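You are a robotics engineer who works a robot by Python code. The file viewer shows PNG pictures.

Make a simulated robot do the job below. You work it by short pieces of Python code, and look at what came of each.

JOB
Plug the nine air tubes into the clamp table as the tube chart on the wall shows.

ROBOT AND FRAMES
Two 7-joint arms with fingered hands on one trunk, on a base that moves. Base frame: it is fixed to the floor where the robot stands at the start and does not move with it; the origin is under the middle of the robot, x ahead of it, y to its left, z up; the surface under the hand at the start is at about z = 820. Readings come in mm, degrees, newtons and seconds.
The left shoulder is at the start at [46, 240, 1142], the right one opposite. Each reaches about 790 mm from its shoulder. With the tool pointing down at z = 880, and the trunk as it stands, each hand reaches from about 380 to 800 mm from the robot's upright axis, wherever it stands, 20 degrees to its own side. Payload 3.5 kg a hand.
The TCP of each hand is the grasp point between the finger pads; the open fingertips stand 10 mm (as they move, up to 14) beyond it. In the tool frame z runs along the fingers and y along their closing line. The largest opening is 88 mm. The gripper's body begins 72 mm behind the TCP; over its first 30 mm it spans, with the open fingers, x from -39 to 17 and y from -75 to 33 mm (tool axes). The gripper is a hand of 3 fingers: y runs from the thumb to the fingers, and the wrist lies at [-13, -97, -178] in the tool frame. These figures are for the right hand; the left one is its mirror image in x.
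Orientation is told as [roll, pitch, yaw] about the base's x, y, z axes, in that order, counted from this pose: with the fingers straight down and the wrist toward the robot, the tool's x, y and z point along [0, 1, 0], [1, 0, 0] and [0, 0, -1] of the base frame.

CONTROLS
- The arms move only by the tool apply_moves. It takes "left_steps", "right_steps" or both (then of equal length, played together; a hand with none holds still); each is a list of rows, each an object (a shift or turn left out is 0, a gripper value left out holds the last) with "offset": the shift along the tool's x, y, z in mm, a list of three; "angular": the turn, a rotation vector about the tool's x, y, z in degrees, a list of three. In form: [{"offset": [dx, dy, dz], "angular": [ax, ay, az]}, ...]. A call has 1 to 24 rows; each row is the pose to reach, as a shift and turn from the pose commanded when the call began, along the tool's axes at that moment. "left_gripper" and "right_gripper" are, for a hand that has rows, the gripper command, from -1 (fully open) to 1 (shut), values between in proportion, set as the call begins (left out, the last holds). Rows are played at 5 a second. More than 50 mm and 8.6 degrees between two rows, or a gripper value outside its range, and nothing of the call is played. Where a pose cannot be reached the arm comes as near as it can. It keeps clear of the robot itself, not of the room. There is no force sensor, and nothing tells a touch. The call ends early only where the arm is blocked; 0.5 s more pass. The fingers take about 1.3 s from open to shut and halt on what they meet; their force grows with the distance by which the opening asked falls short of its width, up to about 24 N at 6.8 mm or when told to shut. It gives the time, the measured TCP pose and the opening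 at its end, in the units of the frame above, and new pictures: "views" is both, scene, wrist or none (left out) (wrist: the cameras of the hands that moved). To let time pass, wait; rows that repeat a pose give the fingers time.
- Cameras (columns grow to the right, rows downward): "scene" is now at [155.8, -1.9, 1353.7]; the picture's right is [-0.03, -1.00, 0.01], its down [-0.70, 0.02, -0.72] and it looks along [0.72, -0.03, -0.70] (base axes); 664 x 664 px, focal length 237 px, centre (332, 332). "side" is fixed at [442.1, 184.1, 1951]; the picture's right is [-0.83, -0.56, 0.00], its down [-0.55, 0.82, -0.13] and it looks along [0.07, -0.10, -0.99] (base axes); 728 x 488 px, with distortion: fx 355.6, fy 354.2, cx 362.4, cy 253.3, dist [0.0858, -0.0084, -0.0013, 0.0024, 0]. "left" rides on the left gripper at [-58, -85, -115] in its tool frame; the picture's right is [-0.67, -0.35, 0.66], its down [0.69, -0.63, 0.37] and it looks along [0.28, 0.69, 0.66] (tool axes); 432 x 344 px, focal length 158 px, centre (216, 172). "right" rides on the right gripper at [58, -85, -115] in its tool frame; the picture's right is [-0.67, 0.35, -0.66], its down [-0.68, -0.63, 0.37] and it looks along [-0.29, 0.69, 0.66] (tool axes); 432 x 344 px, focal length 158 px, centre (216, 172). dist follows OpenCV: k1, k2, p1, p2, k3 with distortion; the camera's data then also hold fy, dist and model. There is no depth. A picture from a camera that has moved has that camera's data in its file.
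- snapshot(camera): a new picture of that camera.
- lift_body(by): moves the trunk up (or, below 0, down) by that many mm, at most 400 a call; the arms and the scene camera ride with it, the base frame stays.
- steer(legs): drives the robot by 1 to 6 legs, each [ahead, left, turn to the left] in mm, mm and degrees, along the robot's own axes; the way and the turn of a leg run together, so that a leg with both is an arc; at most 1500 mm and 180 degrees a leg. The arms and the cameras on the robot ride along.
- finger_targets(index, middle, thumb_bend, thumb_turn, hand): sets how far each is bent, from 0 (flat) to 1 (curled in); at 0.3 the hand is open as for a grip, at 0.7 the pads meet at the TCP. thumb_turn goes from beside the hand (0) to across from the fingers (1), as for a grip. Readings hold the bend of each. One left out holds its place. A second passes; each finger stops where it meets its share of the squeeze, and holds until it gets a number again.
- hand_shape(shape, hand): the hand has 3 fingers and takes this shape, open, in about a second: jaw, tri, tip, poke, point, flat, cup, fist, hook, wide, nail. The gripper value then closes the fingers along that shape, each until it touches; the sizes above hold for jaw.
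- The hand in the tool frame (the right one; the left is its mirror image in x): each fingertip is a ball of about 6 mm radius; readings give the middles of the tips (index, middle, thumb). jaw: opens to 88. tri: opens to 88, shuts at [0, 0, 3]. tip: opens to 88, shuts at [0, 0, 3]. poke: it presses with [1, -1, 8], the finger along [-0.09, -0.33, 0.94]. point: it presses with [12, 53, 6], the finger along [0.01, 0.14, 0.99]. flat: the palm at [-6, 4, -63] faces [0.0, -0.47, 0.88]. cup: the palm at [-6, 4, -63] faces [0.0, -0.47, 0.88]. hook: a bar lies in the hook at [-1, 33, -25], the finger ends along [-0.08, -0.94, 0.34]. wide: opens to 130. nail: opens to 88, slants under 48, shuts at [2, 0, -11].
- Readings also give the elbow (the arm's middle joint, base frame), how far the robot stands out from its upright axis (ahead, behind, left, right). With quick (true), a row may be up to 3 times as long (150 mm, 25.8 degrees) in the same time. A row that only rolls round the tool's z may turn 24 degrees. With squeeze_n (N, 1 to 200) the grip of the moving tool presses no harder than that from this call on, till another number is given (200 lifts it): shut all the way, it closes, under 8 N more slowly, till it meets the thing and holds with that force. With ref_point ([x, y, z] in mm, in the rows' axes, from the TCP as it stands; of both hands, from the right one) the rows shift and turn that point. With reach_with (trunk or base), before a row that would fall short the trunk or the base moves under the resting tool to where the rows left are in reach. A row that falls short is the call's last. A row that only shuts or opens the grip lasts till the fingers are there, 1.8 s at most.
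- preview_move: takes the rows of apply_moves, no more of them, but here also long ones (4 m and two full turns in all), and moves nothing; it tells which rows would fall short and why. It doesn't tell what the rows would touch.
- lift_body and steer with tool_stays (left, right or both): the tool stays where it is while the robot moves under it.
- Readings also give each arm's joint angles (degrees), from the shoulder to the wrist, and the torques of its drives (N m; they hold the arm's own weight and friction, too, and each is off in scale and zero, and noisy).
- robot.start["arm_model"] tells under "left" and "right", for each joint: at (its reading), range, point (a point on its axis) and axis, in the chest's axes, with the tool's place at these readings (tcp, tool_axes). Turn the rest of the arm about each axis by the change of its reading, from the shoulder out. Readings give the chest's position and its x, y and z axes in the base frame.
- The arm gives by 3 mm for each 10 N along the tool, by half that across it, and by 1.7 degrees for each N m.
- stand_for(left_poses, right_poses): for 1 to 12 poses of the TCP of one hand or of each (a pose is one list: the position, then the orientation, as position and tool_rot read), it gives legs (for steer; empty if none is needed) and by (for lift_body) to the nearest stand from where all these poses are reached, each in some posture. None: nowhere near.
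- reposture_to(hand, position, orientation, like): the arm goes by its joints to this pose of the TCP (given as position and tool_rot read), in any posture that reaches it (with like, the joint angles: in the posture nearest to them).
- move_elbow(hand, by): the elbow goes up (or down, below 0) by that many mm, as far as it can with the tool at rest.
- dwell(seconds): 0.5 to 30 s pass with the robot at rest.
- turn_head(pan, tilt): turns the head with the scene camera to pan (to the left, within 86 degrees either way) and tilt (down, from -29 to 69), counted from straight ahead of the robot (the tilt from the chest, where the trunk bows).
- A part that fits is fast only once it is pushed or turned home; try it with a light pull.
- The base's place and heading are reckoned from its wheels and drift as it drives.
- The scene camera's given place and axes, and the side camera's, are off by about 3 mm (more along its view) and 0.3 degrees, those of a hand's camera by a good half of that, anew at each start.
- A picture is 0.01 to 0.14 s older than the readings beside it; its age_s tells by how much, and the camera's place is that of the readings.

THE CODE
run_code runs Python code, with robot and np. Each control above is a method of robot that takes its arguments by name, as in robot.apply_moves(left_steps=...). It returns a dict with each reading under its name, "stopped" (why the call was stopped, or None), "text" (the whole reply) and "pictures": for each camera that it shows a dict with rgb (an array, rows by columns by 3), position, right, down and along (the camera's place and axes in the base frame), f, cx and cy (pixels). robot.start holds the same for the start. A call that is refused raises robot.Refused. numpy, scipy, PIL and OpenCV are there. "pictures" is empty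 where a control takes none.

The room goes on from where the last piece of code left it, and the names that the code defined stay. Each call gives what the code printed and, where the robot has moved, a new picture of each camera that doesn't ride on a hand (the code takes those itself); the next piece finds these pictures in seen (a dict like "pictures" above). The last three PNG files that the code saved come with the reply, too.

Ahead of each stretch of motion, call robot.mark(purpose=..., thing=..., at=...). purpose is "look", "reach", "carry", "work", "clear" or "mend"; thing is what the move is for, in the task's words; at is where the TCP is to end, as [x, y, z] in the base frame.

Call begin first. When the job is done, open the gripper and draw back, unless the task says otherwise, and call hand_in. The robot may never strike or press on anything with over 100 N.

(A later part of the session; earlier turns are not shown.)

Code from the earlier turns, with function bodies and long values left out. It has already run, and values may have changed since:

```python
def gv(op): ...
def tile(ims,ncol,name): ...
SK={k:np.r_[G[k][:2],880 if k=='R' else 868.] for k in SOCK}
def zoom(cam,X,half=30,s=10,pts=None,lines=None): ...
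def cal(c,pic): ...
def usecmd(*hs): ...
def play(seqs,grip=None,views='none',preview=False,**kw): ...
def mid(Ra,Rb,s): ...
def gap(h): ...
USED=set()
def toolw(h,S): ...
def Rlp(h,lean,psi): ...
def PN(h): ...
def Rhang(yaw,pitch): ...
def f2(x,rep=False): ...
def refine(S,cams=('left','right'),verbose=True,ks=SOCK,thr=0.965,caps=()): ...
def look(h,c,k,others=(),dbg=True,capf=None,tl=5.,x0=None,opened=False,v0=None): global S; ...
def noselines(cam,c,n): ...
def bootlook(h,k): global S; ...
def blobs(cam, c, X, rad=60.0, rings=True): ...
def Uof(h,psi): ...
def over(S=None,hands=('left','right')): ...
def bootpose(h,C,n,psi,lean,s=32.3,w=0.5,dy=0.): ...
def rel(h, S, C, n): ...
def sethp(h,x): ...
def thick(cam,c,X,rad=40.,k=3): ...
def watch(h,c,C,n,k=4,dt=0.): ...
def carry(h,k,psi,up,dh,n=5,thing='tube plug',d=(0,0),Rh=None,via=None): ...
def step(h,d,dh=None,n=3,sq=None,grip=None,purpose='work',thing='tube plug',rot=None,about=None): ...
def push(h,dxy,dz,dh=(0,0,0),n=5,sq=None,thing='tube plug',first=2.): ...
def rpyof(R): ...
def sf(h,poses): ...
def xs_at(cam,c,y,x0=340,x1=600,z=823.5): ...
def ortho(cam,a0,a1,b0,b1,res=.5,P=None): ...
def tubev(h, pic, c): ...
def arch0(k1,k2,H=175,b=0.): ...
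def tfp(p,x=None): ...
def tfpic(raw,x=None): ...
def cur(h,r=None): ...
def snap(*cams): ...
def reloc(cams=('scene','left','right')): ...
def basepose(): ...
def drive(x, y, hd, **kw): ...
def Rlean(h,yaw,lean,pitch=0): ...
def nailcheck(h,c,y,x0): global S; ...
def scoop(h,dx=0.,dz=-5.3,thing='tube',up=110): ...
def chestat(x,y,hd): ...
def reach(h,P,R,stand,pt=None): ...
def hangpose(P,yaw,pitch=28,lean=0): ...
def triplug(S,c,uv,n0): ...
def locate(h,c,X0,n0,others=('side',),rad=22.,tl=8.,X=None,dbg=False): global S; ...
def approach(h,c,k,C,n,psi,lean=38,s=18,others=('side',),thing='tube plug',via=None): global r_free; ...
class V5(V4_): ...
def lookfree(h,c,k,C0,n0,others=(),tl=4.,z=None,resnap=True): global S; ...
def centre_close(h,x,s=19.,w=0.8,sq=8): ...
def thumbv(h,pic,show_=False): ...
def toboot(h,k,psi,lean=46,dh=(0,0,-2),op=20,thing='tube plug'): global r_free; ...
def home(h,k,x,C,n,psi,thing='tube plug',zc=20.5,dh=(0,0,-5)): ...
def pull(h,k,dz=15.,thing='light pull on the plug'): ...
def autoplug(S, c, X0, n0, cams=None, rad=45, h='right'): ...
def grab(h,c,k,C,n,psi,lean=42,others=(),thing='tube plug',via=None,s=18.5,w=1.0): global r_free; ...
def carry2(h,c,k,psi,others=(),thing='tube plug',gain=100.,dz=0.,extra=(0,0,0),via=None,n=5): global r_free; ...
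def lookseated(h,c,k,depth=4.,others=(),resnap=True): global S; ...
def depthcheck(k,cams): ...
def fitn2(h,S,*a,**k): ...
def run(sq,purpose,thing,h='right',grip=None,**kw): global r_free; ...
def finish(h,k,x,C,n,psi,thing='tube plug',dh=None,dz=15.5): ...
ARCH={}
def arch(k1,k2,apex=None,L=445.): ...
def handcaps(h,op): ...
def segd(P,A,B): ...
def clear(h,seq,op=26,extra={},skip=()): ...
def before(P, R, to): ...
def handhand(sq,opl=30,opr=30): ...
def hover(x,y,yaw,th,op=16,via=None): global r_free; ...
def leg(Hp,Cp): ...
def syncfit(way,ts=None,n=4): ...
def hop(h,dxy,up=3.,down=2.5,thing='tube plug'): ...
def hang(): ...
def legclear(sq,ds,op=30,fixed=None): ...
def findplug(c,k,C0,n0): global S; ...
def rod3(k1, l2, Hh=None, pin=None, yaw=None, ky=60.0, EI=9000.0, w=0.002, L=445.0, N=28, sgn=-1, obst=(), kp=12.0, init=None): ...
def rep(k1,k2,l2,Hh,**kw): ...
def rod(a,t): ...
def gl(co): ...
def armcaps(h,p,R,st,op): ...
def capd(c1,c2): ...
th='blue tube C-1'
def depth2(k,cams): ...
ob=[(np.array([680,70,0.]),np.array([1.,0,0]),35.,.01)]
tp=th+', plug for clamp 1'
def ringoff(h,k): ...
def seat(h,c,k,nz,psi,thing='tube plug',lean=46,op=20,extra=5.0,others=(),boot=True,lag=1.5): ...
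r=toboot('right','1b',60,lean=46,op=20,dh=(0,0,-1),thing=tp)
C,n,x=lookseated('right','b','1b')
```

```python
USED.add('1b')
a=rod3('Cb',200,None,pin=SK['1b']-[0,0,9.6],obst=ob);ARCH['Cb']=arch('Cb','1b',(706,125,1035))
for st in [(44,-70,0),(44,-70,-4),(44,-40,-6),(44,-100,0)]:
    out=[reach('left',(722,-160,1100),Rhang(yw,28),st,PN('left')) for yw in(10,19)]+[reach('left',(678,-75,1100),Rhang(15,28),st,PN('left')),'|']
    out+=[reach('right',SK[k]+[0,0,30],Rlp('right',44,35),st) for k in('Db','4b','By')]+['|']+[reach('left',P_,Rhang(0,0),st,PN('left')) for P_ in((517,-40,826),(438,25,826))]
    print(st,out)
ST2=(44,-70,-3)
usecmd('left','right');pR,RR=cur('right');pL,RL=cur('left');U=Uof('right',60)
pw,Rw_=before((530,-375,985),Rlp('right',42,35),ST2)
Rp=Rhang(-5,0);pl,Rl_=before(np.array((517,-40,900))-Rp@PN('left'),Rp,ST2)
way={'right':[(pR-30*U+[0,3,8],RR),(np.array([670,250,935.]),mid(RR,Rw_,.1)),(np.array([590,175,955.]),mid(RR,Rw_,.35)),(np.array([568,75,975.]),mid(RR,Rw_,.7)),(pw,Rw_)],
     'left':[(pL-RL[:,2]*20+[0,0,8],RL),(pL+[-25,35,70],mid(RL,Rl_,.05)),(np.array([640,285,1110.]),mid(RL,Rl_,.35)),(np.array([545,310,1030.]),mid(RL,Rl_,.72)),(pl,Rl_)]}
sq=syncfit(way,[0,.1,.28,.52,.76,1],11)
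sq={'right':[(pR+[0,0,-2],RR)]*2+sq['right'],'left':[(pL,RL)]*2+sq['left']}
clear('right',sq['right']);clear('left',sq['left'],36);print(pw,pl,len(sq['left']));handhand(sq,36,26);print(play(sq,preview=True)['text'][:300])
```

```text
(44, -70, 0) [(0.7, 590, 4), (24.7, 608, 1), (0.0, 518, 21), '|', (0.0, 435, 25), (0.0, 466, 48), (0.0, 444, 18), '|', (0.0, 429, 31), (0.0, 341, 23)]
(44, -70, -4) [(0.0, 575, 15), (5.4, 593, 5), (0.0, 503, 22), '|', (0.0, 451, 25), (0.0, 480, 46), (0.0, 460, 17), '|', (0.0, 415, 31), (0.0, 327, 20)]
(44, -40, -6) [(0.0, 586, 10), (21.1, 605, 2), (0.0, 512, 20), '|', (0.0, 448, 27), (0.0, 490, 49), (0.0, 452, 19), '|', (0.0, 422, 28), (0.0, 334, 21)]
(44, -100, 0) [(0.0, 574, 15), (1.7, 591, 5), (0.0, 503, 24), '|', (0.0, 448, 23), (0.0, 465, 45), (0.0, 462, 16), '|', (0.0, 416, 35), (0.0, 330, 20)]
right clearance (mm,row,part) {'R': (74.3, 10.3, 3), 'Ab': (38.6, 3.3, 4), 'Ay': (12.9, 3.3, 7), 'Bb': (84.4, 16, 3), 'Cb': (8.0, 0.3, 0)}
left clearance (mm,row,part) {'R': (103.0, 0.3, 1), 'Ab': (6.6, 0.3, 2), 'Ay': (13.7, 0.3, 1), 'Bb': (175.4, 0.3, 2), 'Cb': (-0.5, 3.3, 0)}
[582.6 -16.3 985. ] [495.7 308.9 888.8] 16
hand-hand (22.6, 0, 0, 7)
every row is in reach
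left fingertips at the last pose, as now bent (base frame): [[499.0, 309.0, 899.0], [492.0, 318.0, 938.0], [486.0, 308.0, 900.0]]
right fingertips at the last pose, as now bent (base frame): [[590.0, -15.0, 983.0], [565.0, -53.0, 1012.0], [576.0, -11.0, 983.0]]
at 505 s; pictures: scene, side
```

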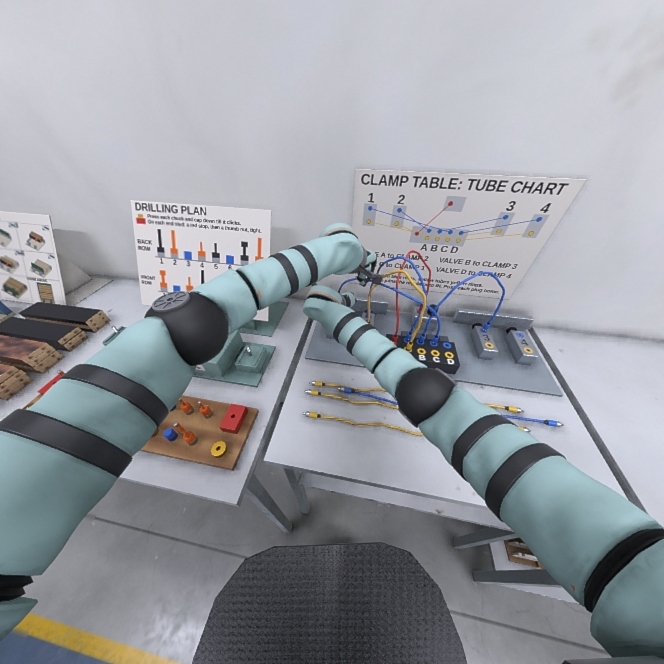

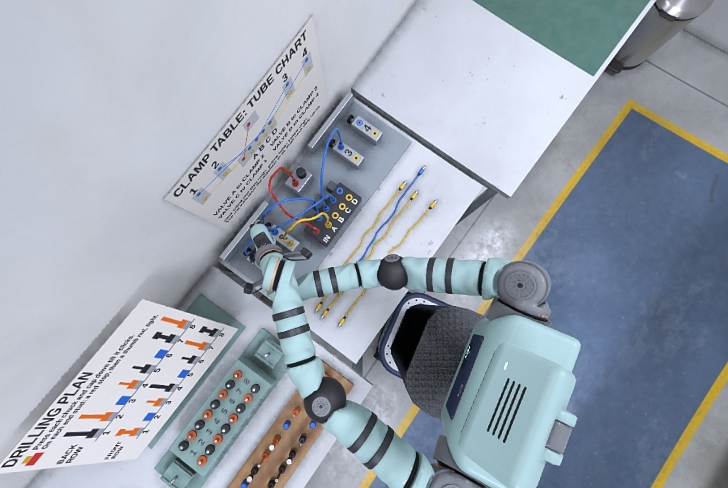

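```python
ST2=(44,-85,-4)
pw,Rw_=before((525,-385,985),Rlp('right',42,35),ST2);pl,Rl_=before(np.array((517,-40,900))-Rp@PN('left'),Rp,ST2)
way['right'][-1]=(pw,Rw_);way['left'][-1]=(pl,Rl_);way['left'][-2]=(np.array([540,325,1030.]),mid(RL,Rl_,.72))
sq=syncfit(way,[0,.1,.28,.52,.76,1],11)
sq={'right':[(pR+[0,0,-2],RR)]*2+sq['right'],'left':[(pL,RL)]*2+sq['left']}
print(pw,pl);clear('right',sq['right'])
if handhand(sq,36,26)>20: r=run(sq,'clear',th,grip={'right':gv(26),'left':gv(36)},squeeze_n=200)
```

```text
[579.7  -3.2 985. ] [489.7 331.4 888.8]
right clearance (mm,row,part) {'R': (74.1, 10.3, 3), 'Ab': (38.6, 3.3, 4), 'Ay': (12.9, 3.3, 7), 'Bb': (82.8, 16, 3), 'Cb': (8.0, 0.3, 0)}
hand-hand (22.6, 0, 0, 7)
t 509.7 stopped None chest [58.0, 177.0, 1144.0]
left [488.7, 334.0, 888.5] [0.2, 0.2, 8.8] open 37.2 tips [[-0.7, 24.0, -11.4], [6.2, -3.6, -40.0], [-1.2, -24.5, -11.9]] elb [316.5, 598.2, 1146.6] q [88.0, 49.6, -87.2, 121.5, 71.1, -93.3, 126.7]
right [580.3, -2.5, 983.8] [47.9, 0.2, -20.8] open 28.3 tips [[0.1, 19.3, 2.9], [-7.0, -2.5, -40.2], [0.3, -18.9, 3.2]] elb [250.7, -226.6, 918.2] q [17.0, 40.5, 9.5, 129.8, 67.4, -90.5, 101.1]
left gap 48.5
at 510 s; pictures: scene, side
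```

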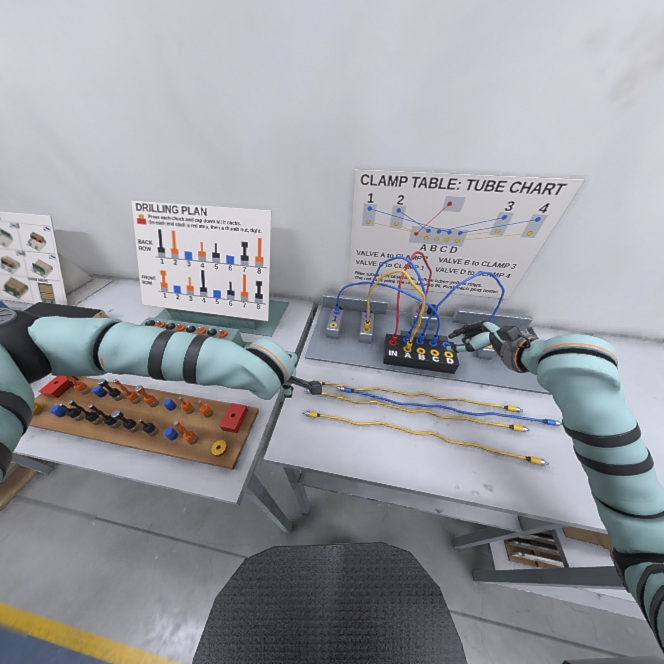

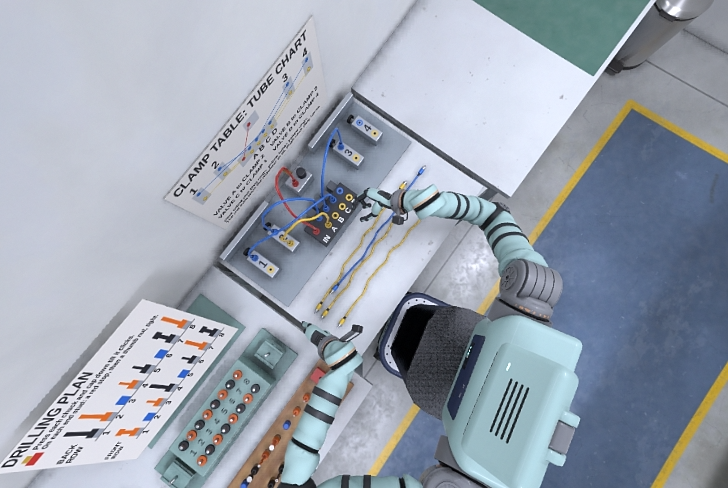

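```python
th='blue tube D-4'
robot.mark(purpose='reach',thing=th,at=[517.,-40.,889.])
r=drive(*ST2);reloc();print(basepose(),cur('left')[0],cur('right')[0])
S=over();refine(S,['left','right','scene'],verbose=False);cam=cal('left',S['left'])
for y in(0,-10,-25,-40,-46,-55): print(y,'b',xs_at(cam,'b',y,410,560),'y',xs_at(cam,'y',y,410,560))
```

```text
None 512.0 [49.1, -78.6, -3.7]
TF [ 0.4 -1.1 -0.2] {'scene': 6, 'left': 21, 'right': 16} rms px 0.41
(array([ 49.3, -77.6]), np.float64(-3.887339137555773)) [519.6 -33.3 889.3] [ 525.5 -383.5  984.7]
0 b [] y [445.7, 497.4]
-10 b [518.2] y [442.2, 493.5, 544.0]
-25 b [518.5] y [435.7, 491.2, 540.0]
-40 b [517.1] y [434.8, 492.5, 541.4]
-46 b [516.3] y [434.8, 493.0, 541.9]
-55 b [514.3] y [434.7, 494.1, 542.9]
at 512 s; pictures: scene, side, b.png
```

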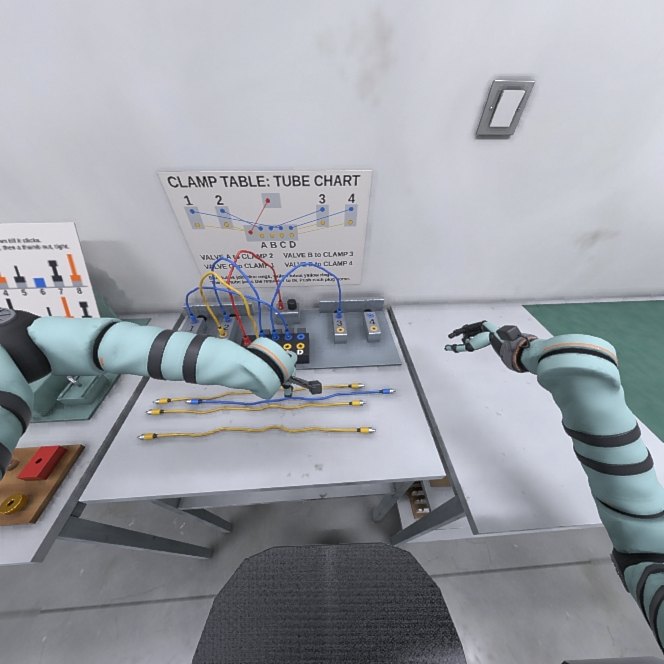

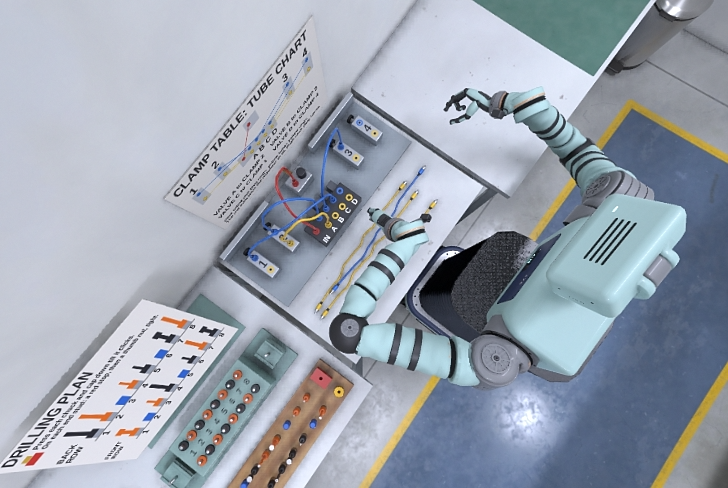

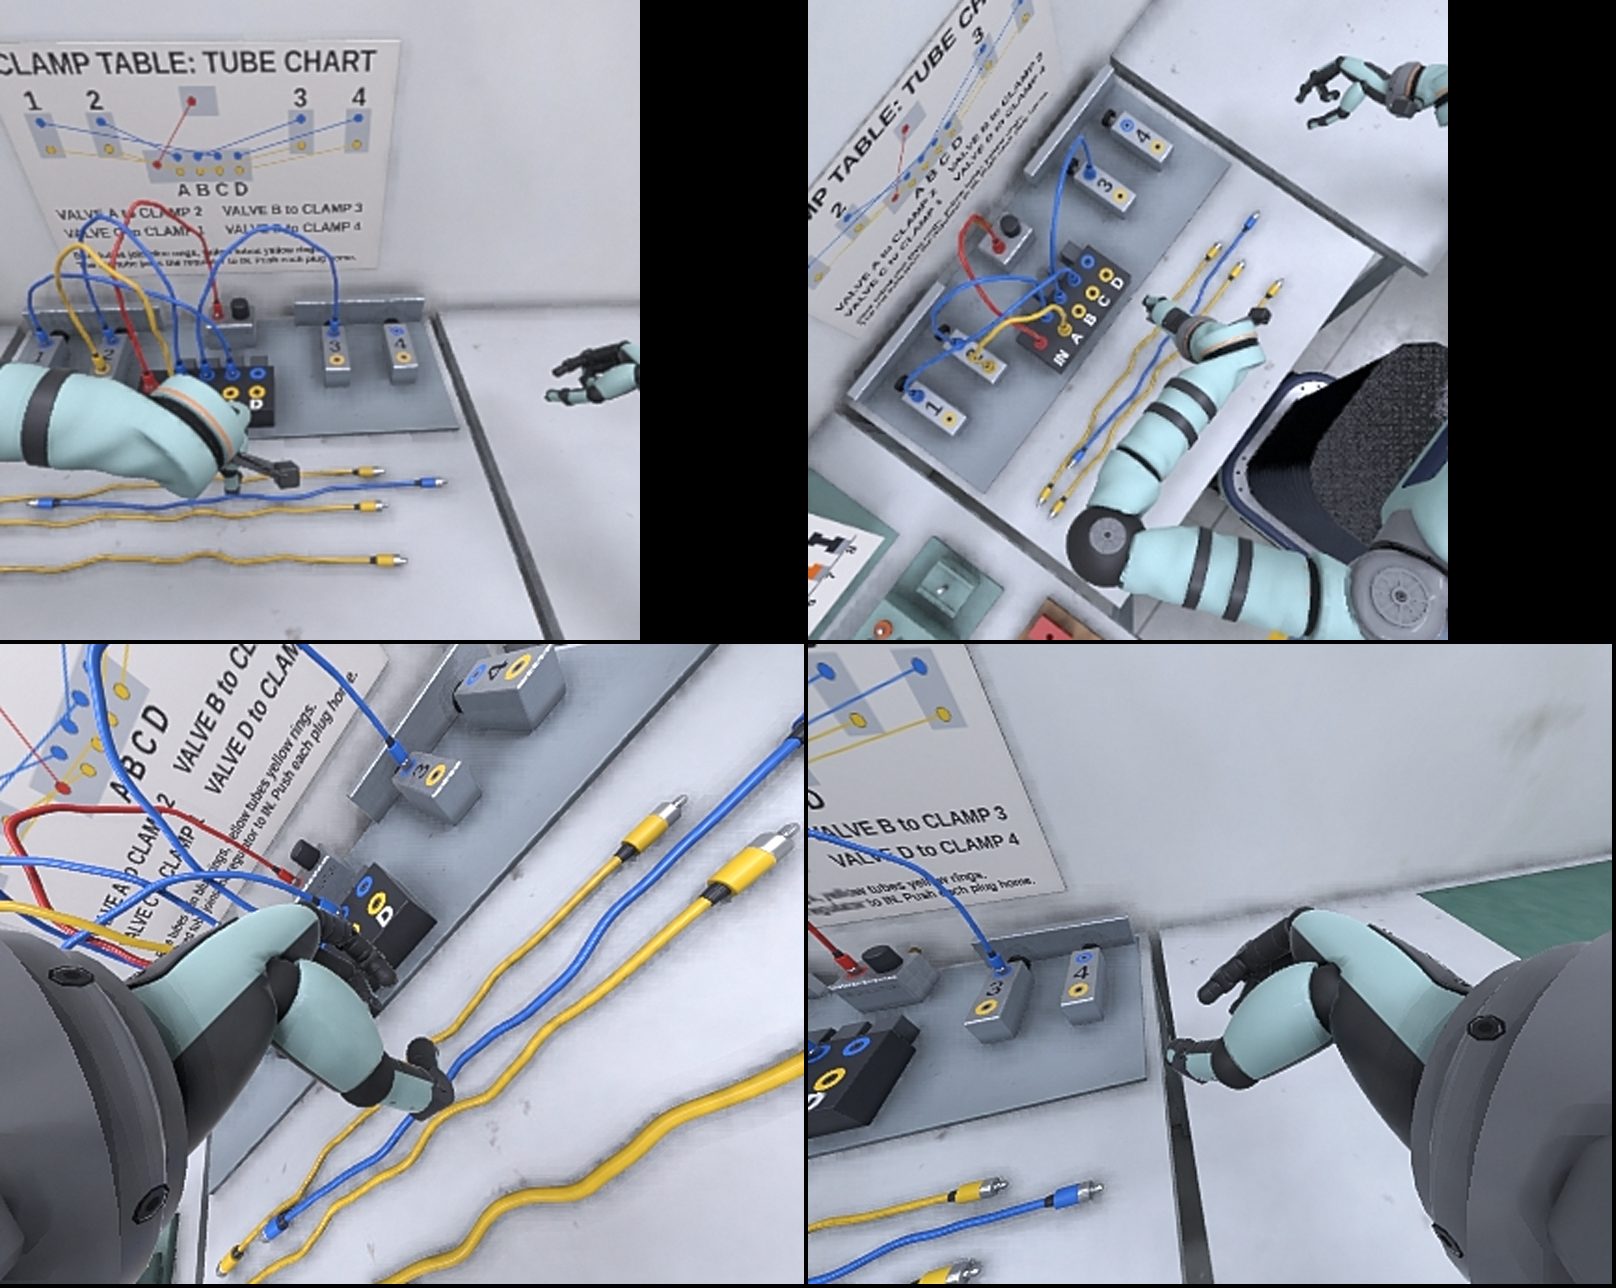

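```python
r=hover(517.3,-43,-5,th,op=15)
if r: nailcheck('left','b',-41,517)
```

```text
t 513.3 stopped None chest [63.6, -81.3, 1142.6]
left [519.7, -41.3, 820.7] [0.1, 0.2, -5.1] open 17.1 tips [[-2.3, 11.9, -11.5], [6.2, -3.6, -40.0], [-2.3, -13.9, -12.5]] elb [414.5, 251.4, 1096.4] q [80.1, 43.7, -90.3, 115.0, 60.1, -90.4, 127.3]
right [526.7, -380.5, 985.2] [47.9, 0.2, -34.6] open 28.3 tips [[0.1, 19.3, 2.9], [-7.0, -2.5, -40.2], [0.3, -18.9, 3.2]] elb [154.9, -521.6, 920.1] q [17.1, 40.6, 9.5, 129.8, 67.4, -90.5, 101.2]
left gap 25.8
tips [529.5 -44.1 832.3] [503.8 -41.7 833.4] track [-0.6  0.9  0.6]
-41 b [519.9] y []
-48 b [516.7] y [493.4, 543.1]
-55 b [514.8] y [494.4, 543.4]
-63 b [512.5] y [495.7, 544.7]
at 513 s; pictures: scene, side, a.png
```

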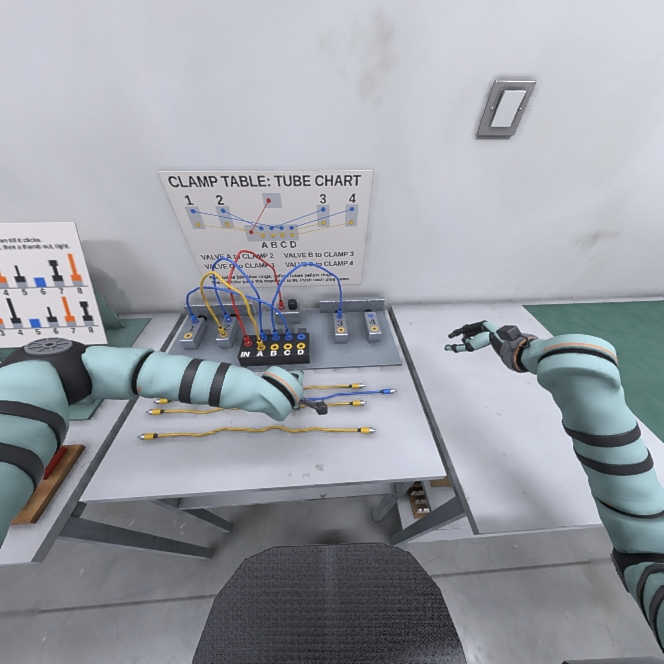

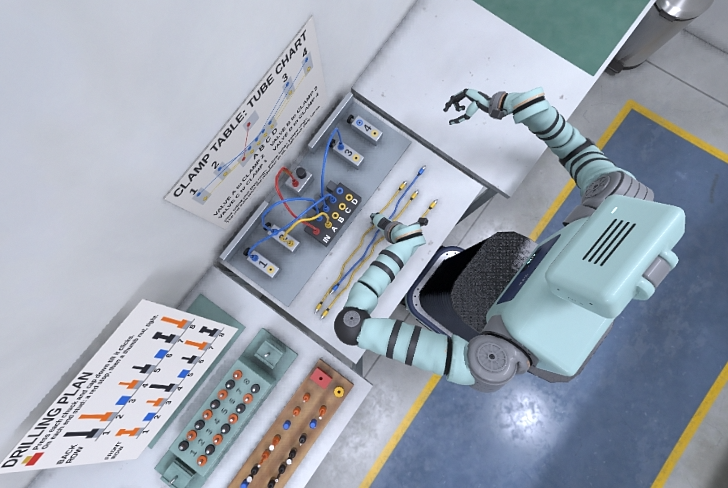

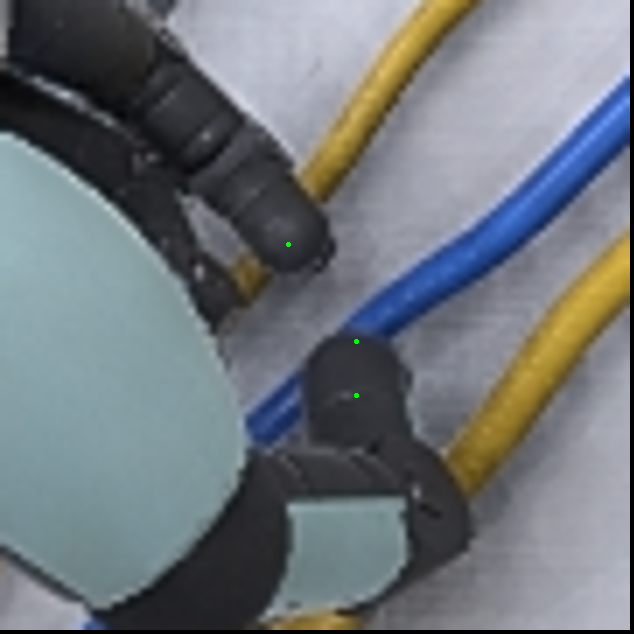

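```python
r=scoop('left',dx=1.0,dz=-5.8,thing=th,up=38)
S=snap('left');cam=cal('left',S['left']);p,R=toolw('left',S);tile([zoom(cam,p+R@PN('left'),60,5)],1,'a.png')
```

```text
t 513.9 None pos [519.8, -41.0, 818.6] cmd [519.4 -41.6 814.5] F [-0.4  0.3  5.8] gap 27.2 [[-2.4, 13.3, -11.1], [6.9, -3.0, -39.2], [-1.4, -13.9, -11.4]]
t 515.3 None pos [519.4, -41.1, 818.8] cmd [519.4 -41.6 814.5] F [-0.5 -0.3  5.2] gap 14.5 [[-3.0, 9.2, -11.1], [6.9, -3.0, -39.2], [-0.9, -5.1, -11.0]]
1.8 [[-3.0, 9.2, -11.1], [7.0, -1.9, -46.8], [-2.2, -5.1, -10.6]] 14.3 [418.9, 256.9, 1119.7]
at 518 s; pictures: scene, side, a.png
```

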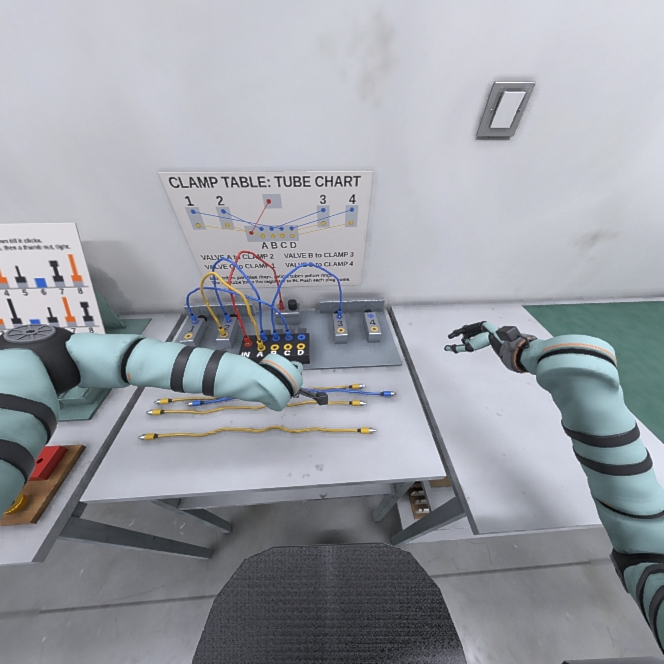

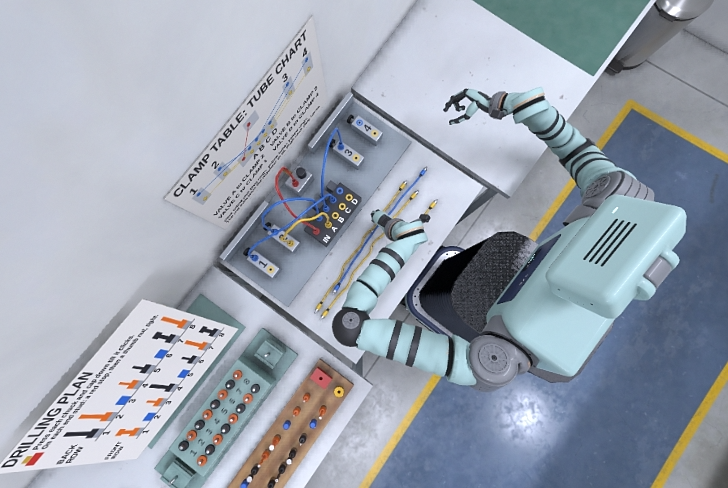

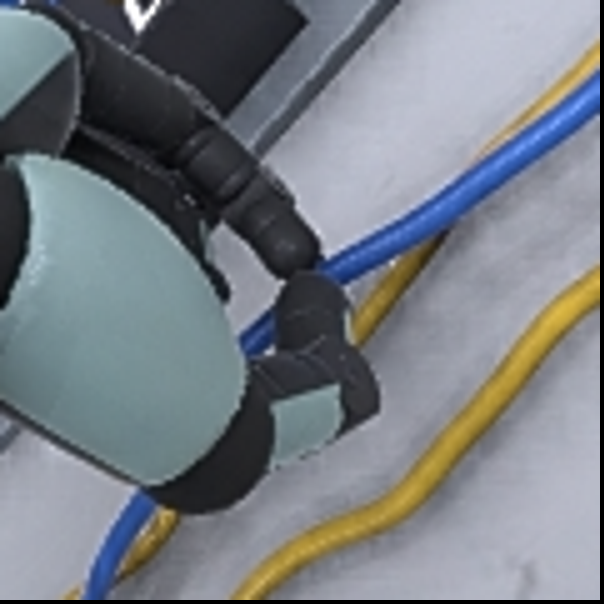

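```python
usecmd('left','right');pR,RR=cur('right')
dL=np.array([-10,110,-211.]);dR=np.array([21,-117,-168.]);n0=np.array([-.01,.19,-.98])
C0=SK['Db']+[-6,-5,41];H1=C0-dL;pg,Rg,W=bootpose('right',C0,n0,35,42,s=18,w=42);print(H1,pg)
way={'left':[hangpose((519,-44,960),-4,8),hangpose((525,-55,1075),0,20),hangpose((580,-110,1126),7,27),hangpose((660,-158,1125),13,28),hangpose(H1,14,28),hangpose(H1,14,28)],
     'right':[(pR,RR),(pR,RR),(pR+[5,20,0],RR),(np.array([555,-275,965.]),mid(RR,Rg,.3)),(np.array([605,-160,930.]),mid(RR,Rg,.7)),(pg,Rg)]}
sq=syncfit(way,[0,.16,.34,.52,.69,.85,1],18);print(len(sq['left']));clear('right',sq['right'],34);handhand(sq,4,34)
out=[]
for (p,R),(pl,Rl) in zip(sq['right'],sq['left']):
    Hh=pl+Rl@PN('left');out.append([int(min(segd(leg(Hh,Hh+d),p+R@A,p+R@B).min()-r_-4 for A,B,r_ in handcaps('right',34))) for d in(dL,dR)])
print(np.array(out).T.tolist());tp=th+', plug for valve D'
if np.min(out)>25: r=run(sq,'carry',tp,h='left',grip={'right':gv(34)})
```

```text
[ 690.5 -168.2 1120.7] [654.8 -94.1 905.8]
19
right clearance (mm,row,part) {'R': (166.5, 19, 2), 'Ab': (134.1, 19, 0), 'Ay': (124.8, 19, 0), 'Bb': (83.7, 19, 4), 'Cb': (70.0, 19, 0)}
hand-hand (88.5, 12, 9, 9)
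[[329, 321, 315, 313, 313, 310, 302, 285, 267, 253, 234, 216, 200, 175, 134, 97, 65, 44, 36], [275, 257, 241, 226, 211, 200, 189, 169, 149, 135, 111, 96, 93, 92, 99, 109, 120, 121, 122]]
t 523.4 stopped None chest [64.3, -81.3, 1143.3]
left [695.8, -165.0, 1111.7] [0.0, -28.3, 13.9] open 1.6 tips [[-3.0, 9.2, -11.1], [7.0, -1.9, -46.8], [-2.2, -5.1, -10.6]] elb [420.9, 75.6, 1230.0] q [112.9, 19.2, -81.9, 67.7, 74.6, -106.1, 125.6]
right [654.8, -91.7, 904.6] [56.6, 6.7, -34.6] open 35.4 tips [[-0.1, 23.2, 3.3], [-7.0, -2.5, -40.2], [0.3, -24.2, 1.9]] elb [293.0, -354.1, 911.9] q [44.4, 12.5, -31.8, 94.1, 23.0, -72.4, 125.2]
left gap 14.3
at 524 s; pictures: scene, side
```

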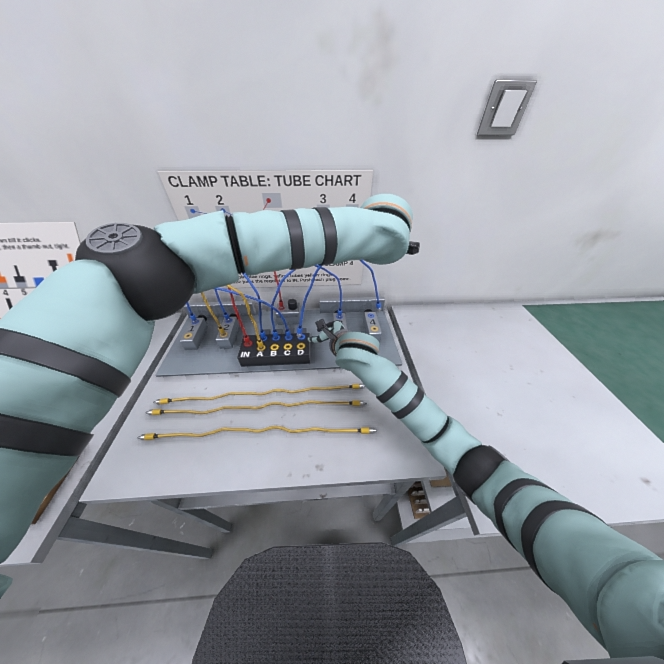

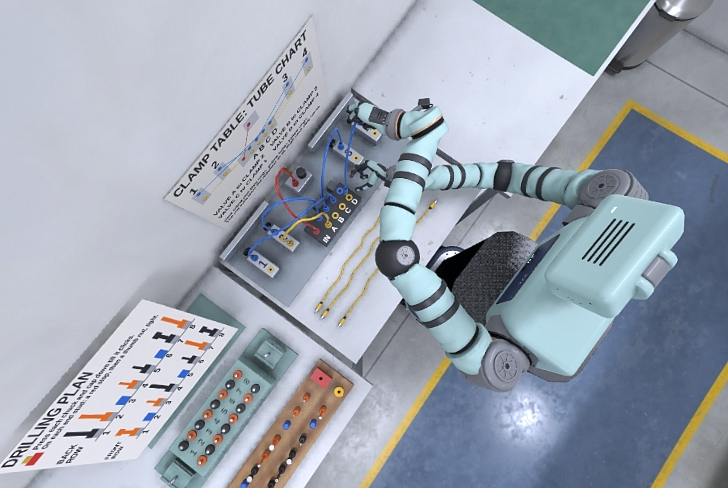

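```python
C,n=findplug('b','Db',C0,n0);over(S);
```

```text
tri [662.  -53.7 918.1] [2.7 1.7 1.6] ['scene', 'left', 'right']
centre [664.46 -52.51 918.43] dir [-0.06  0.2  -0.98] nose [662.78 -46.87 891.47] sd [0.04 0.03 0.05 0.07 0.11] rms 0.051 ['scene', 'left', 'right']
plug - socket [-22.    0.7  49.7] from hanger [ -25.6  116.5 -202.7]
w,y,s,lean,yaw [ 37.  -17.   11.7  41.1  -3.1]
at 524 s; pictures: a.png, b.png
```

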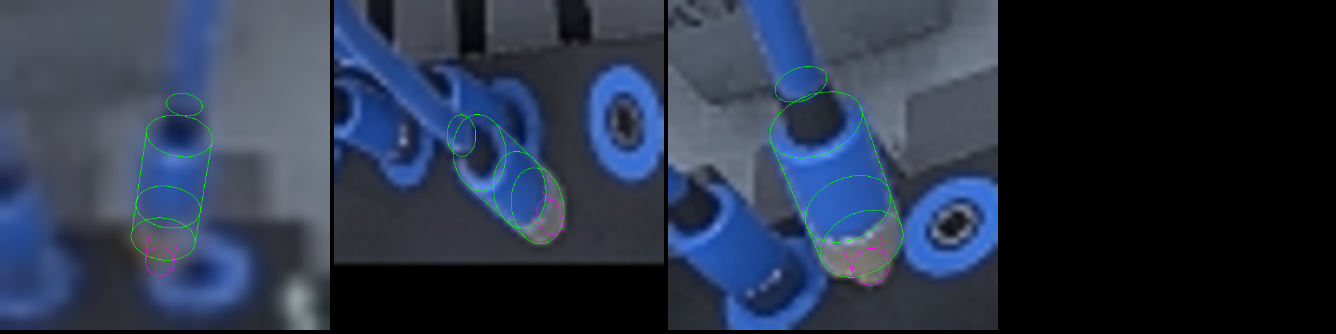

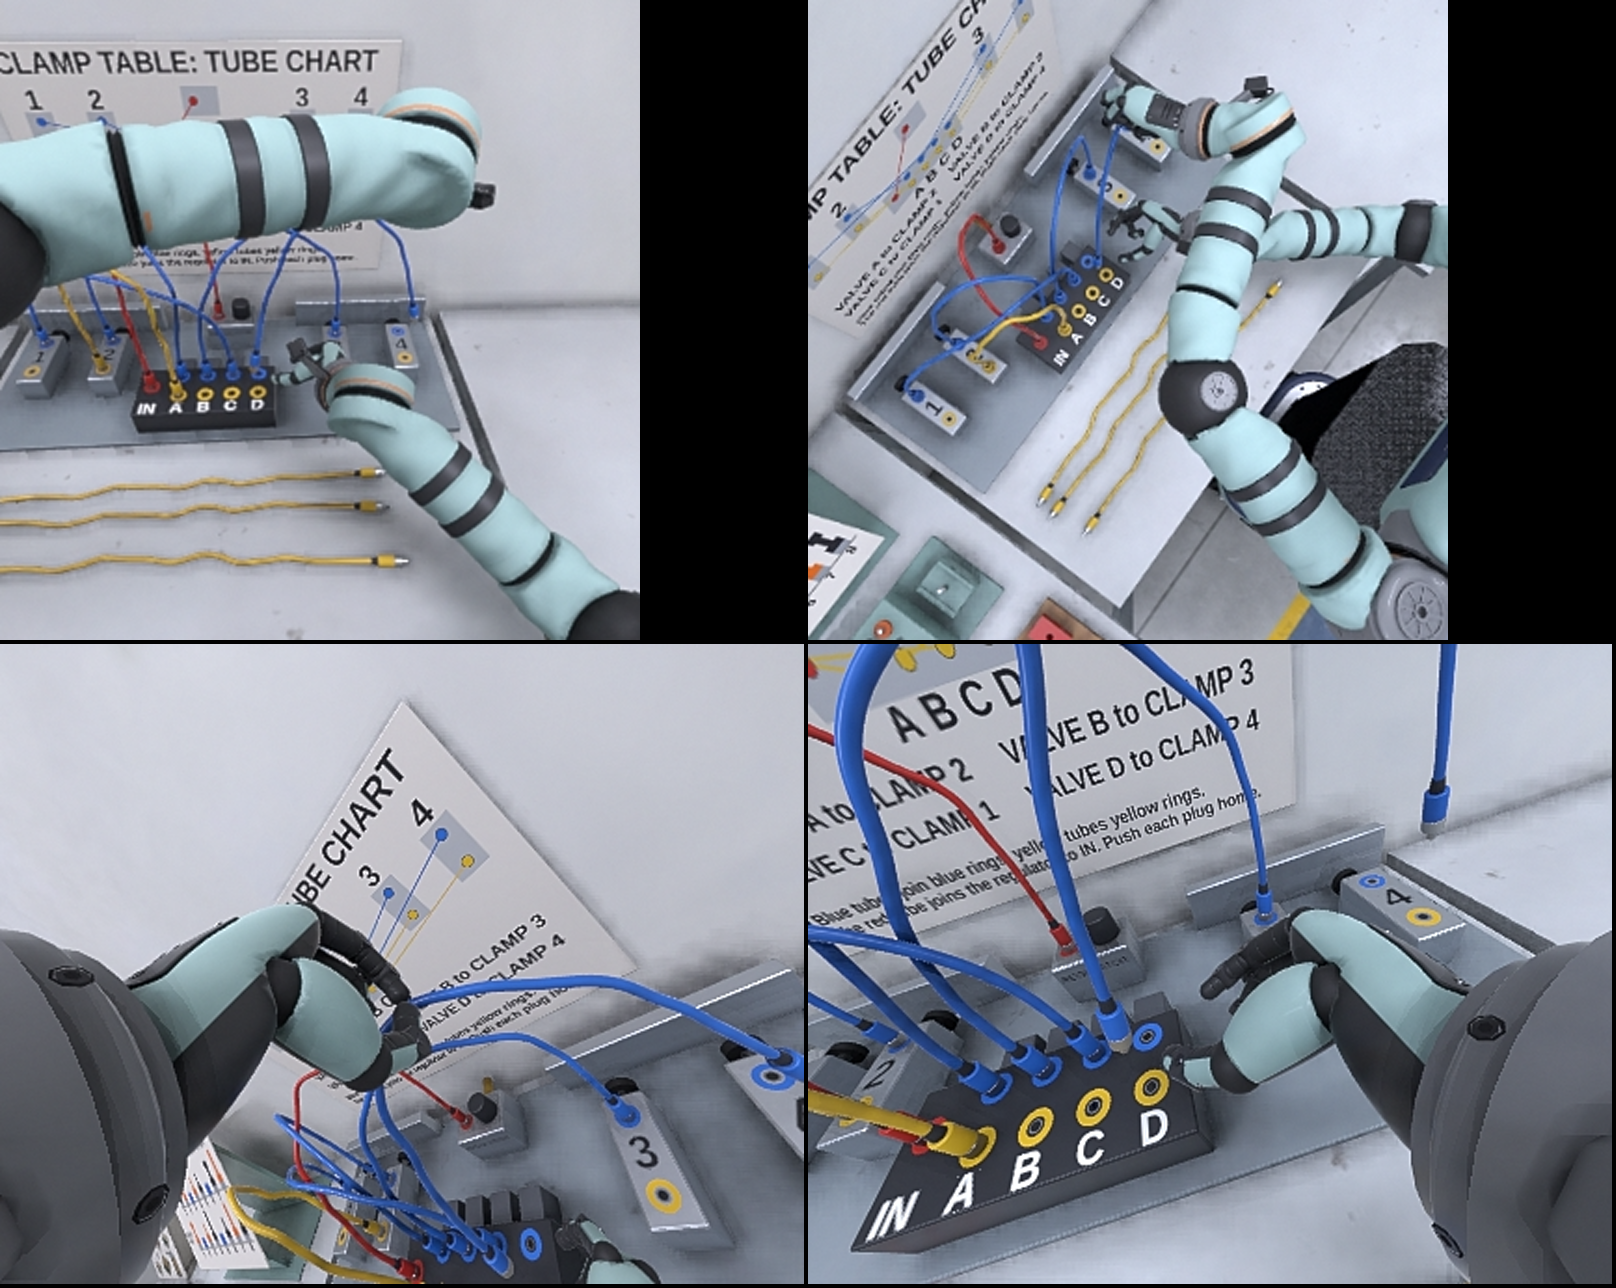

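```python
Cp=C.copy();C,n=findplug('b','Db',C,n);print(C-Cp)
if np.linalg.norm(C-Cp)<1.5:
    pg,Rg,W=bootpose('right',C,n,35,42,s=18.5,w=24)
    C2,n2,x=grab('right','b','Db',C,n,35,lean=42,others=('left',),thing=tp,w=0.,via=[(pg,mid(cur('right')[1],Rg,.7))])
```

```text
tri [662.8 -52.8 916.2] [2.1 1.7 0.8] ['scene', 'left', 'right']
centre [664.45 -52.51 918.42] dir [-0.06  0.2  -0.98] nose [662.8  -46.87 891.46] sd [0.04 0.03 0.05 0.07 0.11] rms 0.051 ['scene', 'left', 'right']
plug - socket [-22.    0.7  49.7] from hanger [ -25.6  116.5 -202.7]
w,y,s,lean,yaw [ 37.  -17.   11.7  41.1  -3. ]
[-0.  0. -0.]
elbow [327.0, -340.0, 938.3]
centre [667.56 -52.28 918.36] dir [-0.04  0.22 -0.97] nose [666.47 -46.21 891.46] sd [0.05 0.03 0.04 0.1  0.18] rms 0.064 ['right', 'left']
nose-socket [-19.98   7.03  22.71] top [-18.54  -1.01  58.38] pinch [-21.45  -0.08  50.6 ] track [ 0.48 -0.57 -0.24]
w,y,s,lean,yaw [ 2.2  1.6 18.4 43.5  0.5]
closed 527.0 8.0 22.1 [[1.1, 7.2, 3.5], [-7.0, -2.5, -40.2], [-0.6, -14.8, 2.5]]
right rings ['4b', '4y', 'By', 'Cy', 'Dy'] chart 16 e [-0.61 -0.39 -0.19 -0.01  0.02  0.11] rms 0.05
left rings ['1y', '3y'] chart 5 e [ 0.11 -1.51  1.07  0.02 -0.01  0.17] rms 0.02
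track [ 0.39  0.15 -0.48] rot err [-0.1   0.07 -0.01] thumb v 215.0
right w,y,s,lean,yaw [ 0.08 -4.57 16.04 43.86 -0.95] sd [0.06 0.05 0.1  0.17 0.24] rms 0.076 ['left'] | nose [662.42 -42.9  894.52] tilt [-3.15 13.63]
nose - socket [-24.03  10.34  25.77] top [-22.02   1.63  61.26]
at 527 s; pictures: scene, side, a.png
```

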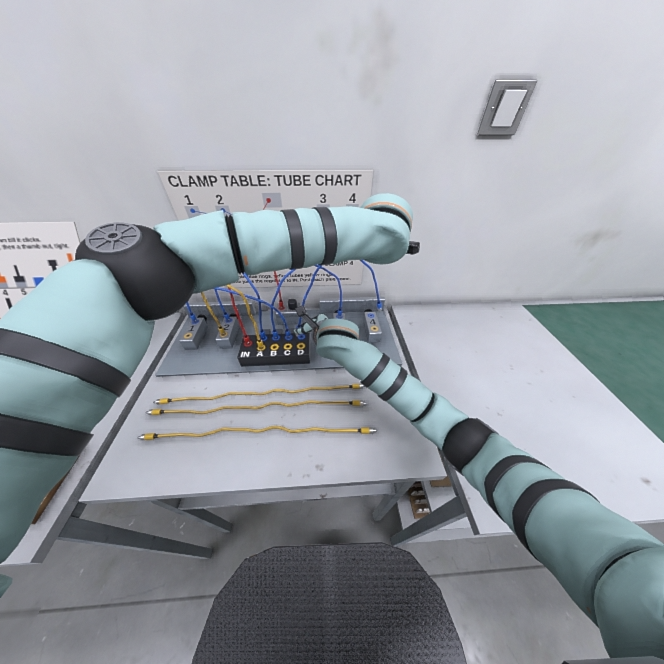

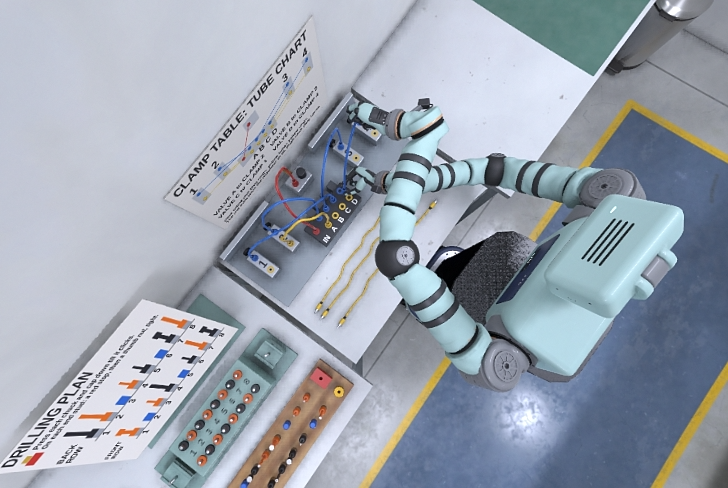

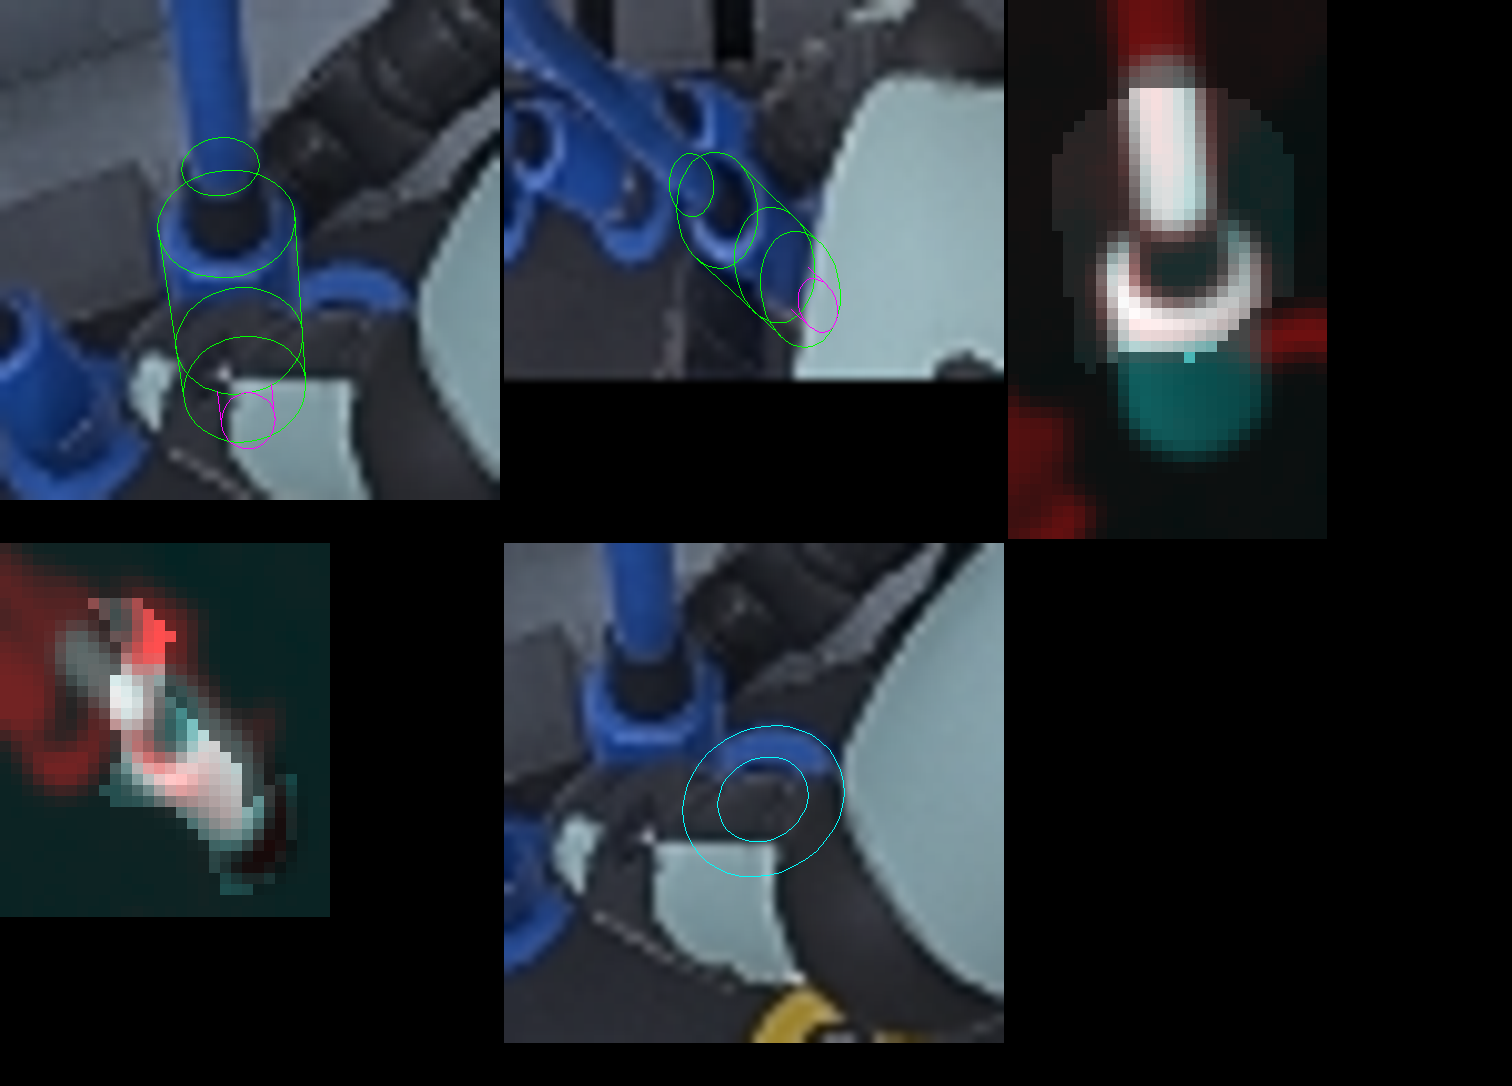

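```python
nz=carry2('right','b','Db',35,thing=tp,gain=100,dz=4,extra=(-2,0,0))
```

```text
plug shift [ 22.5  -3.8 -21.9] hanger [ 15.   20.  -17.9]
t 528.6 stopped None chest [64.7, -80.9, 1143.1]
left [711.5, -144.0, 1093.3] [-0.1, -28.1, 14.4] open 1.6 tips [[-3.0, 9.2, -11.1], [7.0, -1.9, -46.8], [-2.2, -5.1, -10.6]] elb [427.2, 90.4, 1218.2] q [110.3, 21.4, -82.7, 68.6, 71.6, -103.3, 124.8]
right [689.1, -57.3, 897.9] [46.0, -0.9, -34.1] open 9.6 tips [[0.2, 7.2, 3.1], [-6.8, -2.0, -48.5], [0.6, -13.2, 2.4]] elb [342.2, -327.5, 959.5] q [58.1, 11.0, -41.7, 79.3, 23.0, -75.2, 128.3]
gap 20.4
right rings ['4b', 'By', 'Cy', 'Dy'] chart 15 e [ 0.57  0.38  1.08 -0.02 -0.02  0.02] rms 0.03
track [ 0.34  0.23 -0.5 ] rot err [ 0.03  0.07 -0.15] thumb v 214.41
right w,y,s,lean,yaw [ 0.08 -4.11 15.77 44.53  0.23] sd [0.05 0.04 0.13 0.21 0.31] rms 0.056 [] | nose [687.58 -53.37 871.78] tilt [ 1.29 -0.07]
nose - socket [ 1.13 -0.13  3.03] top [ 0.3  -0.08 39.62]
at 529 s; pictures: scene, side, a.png
```

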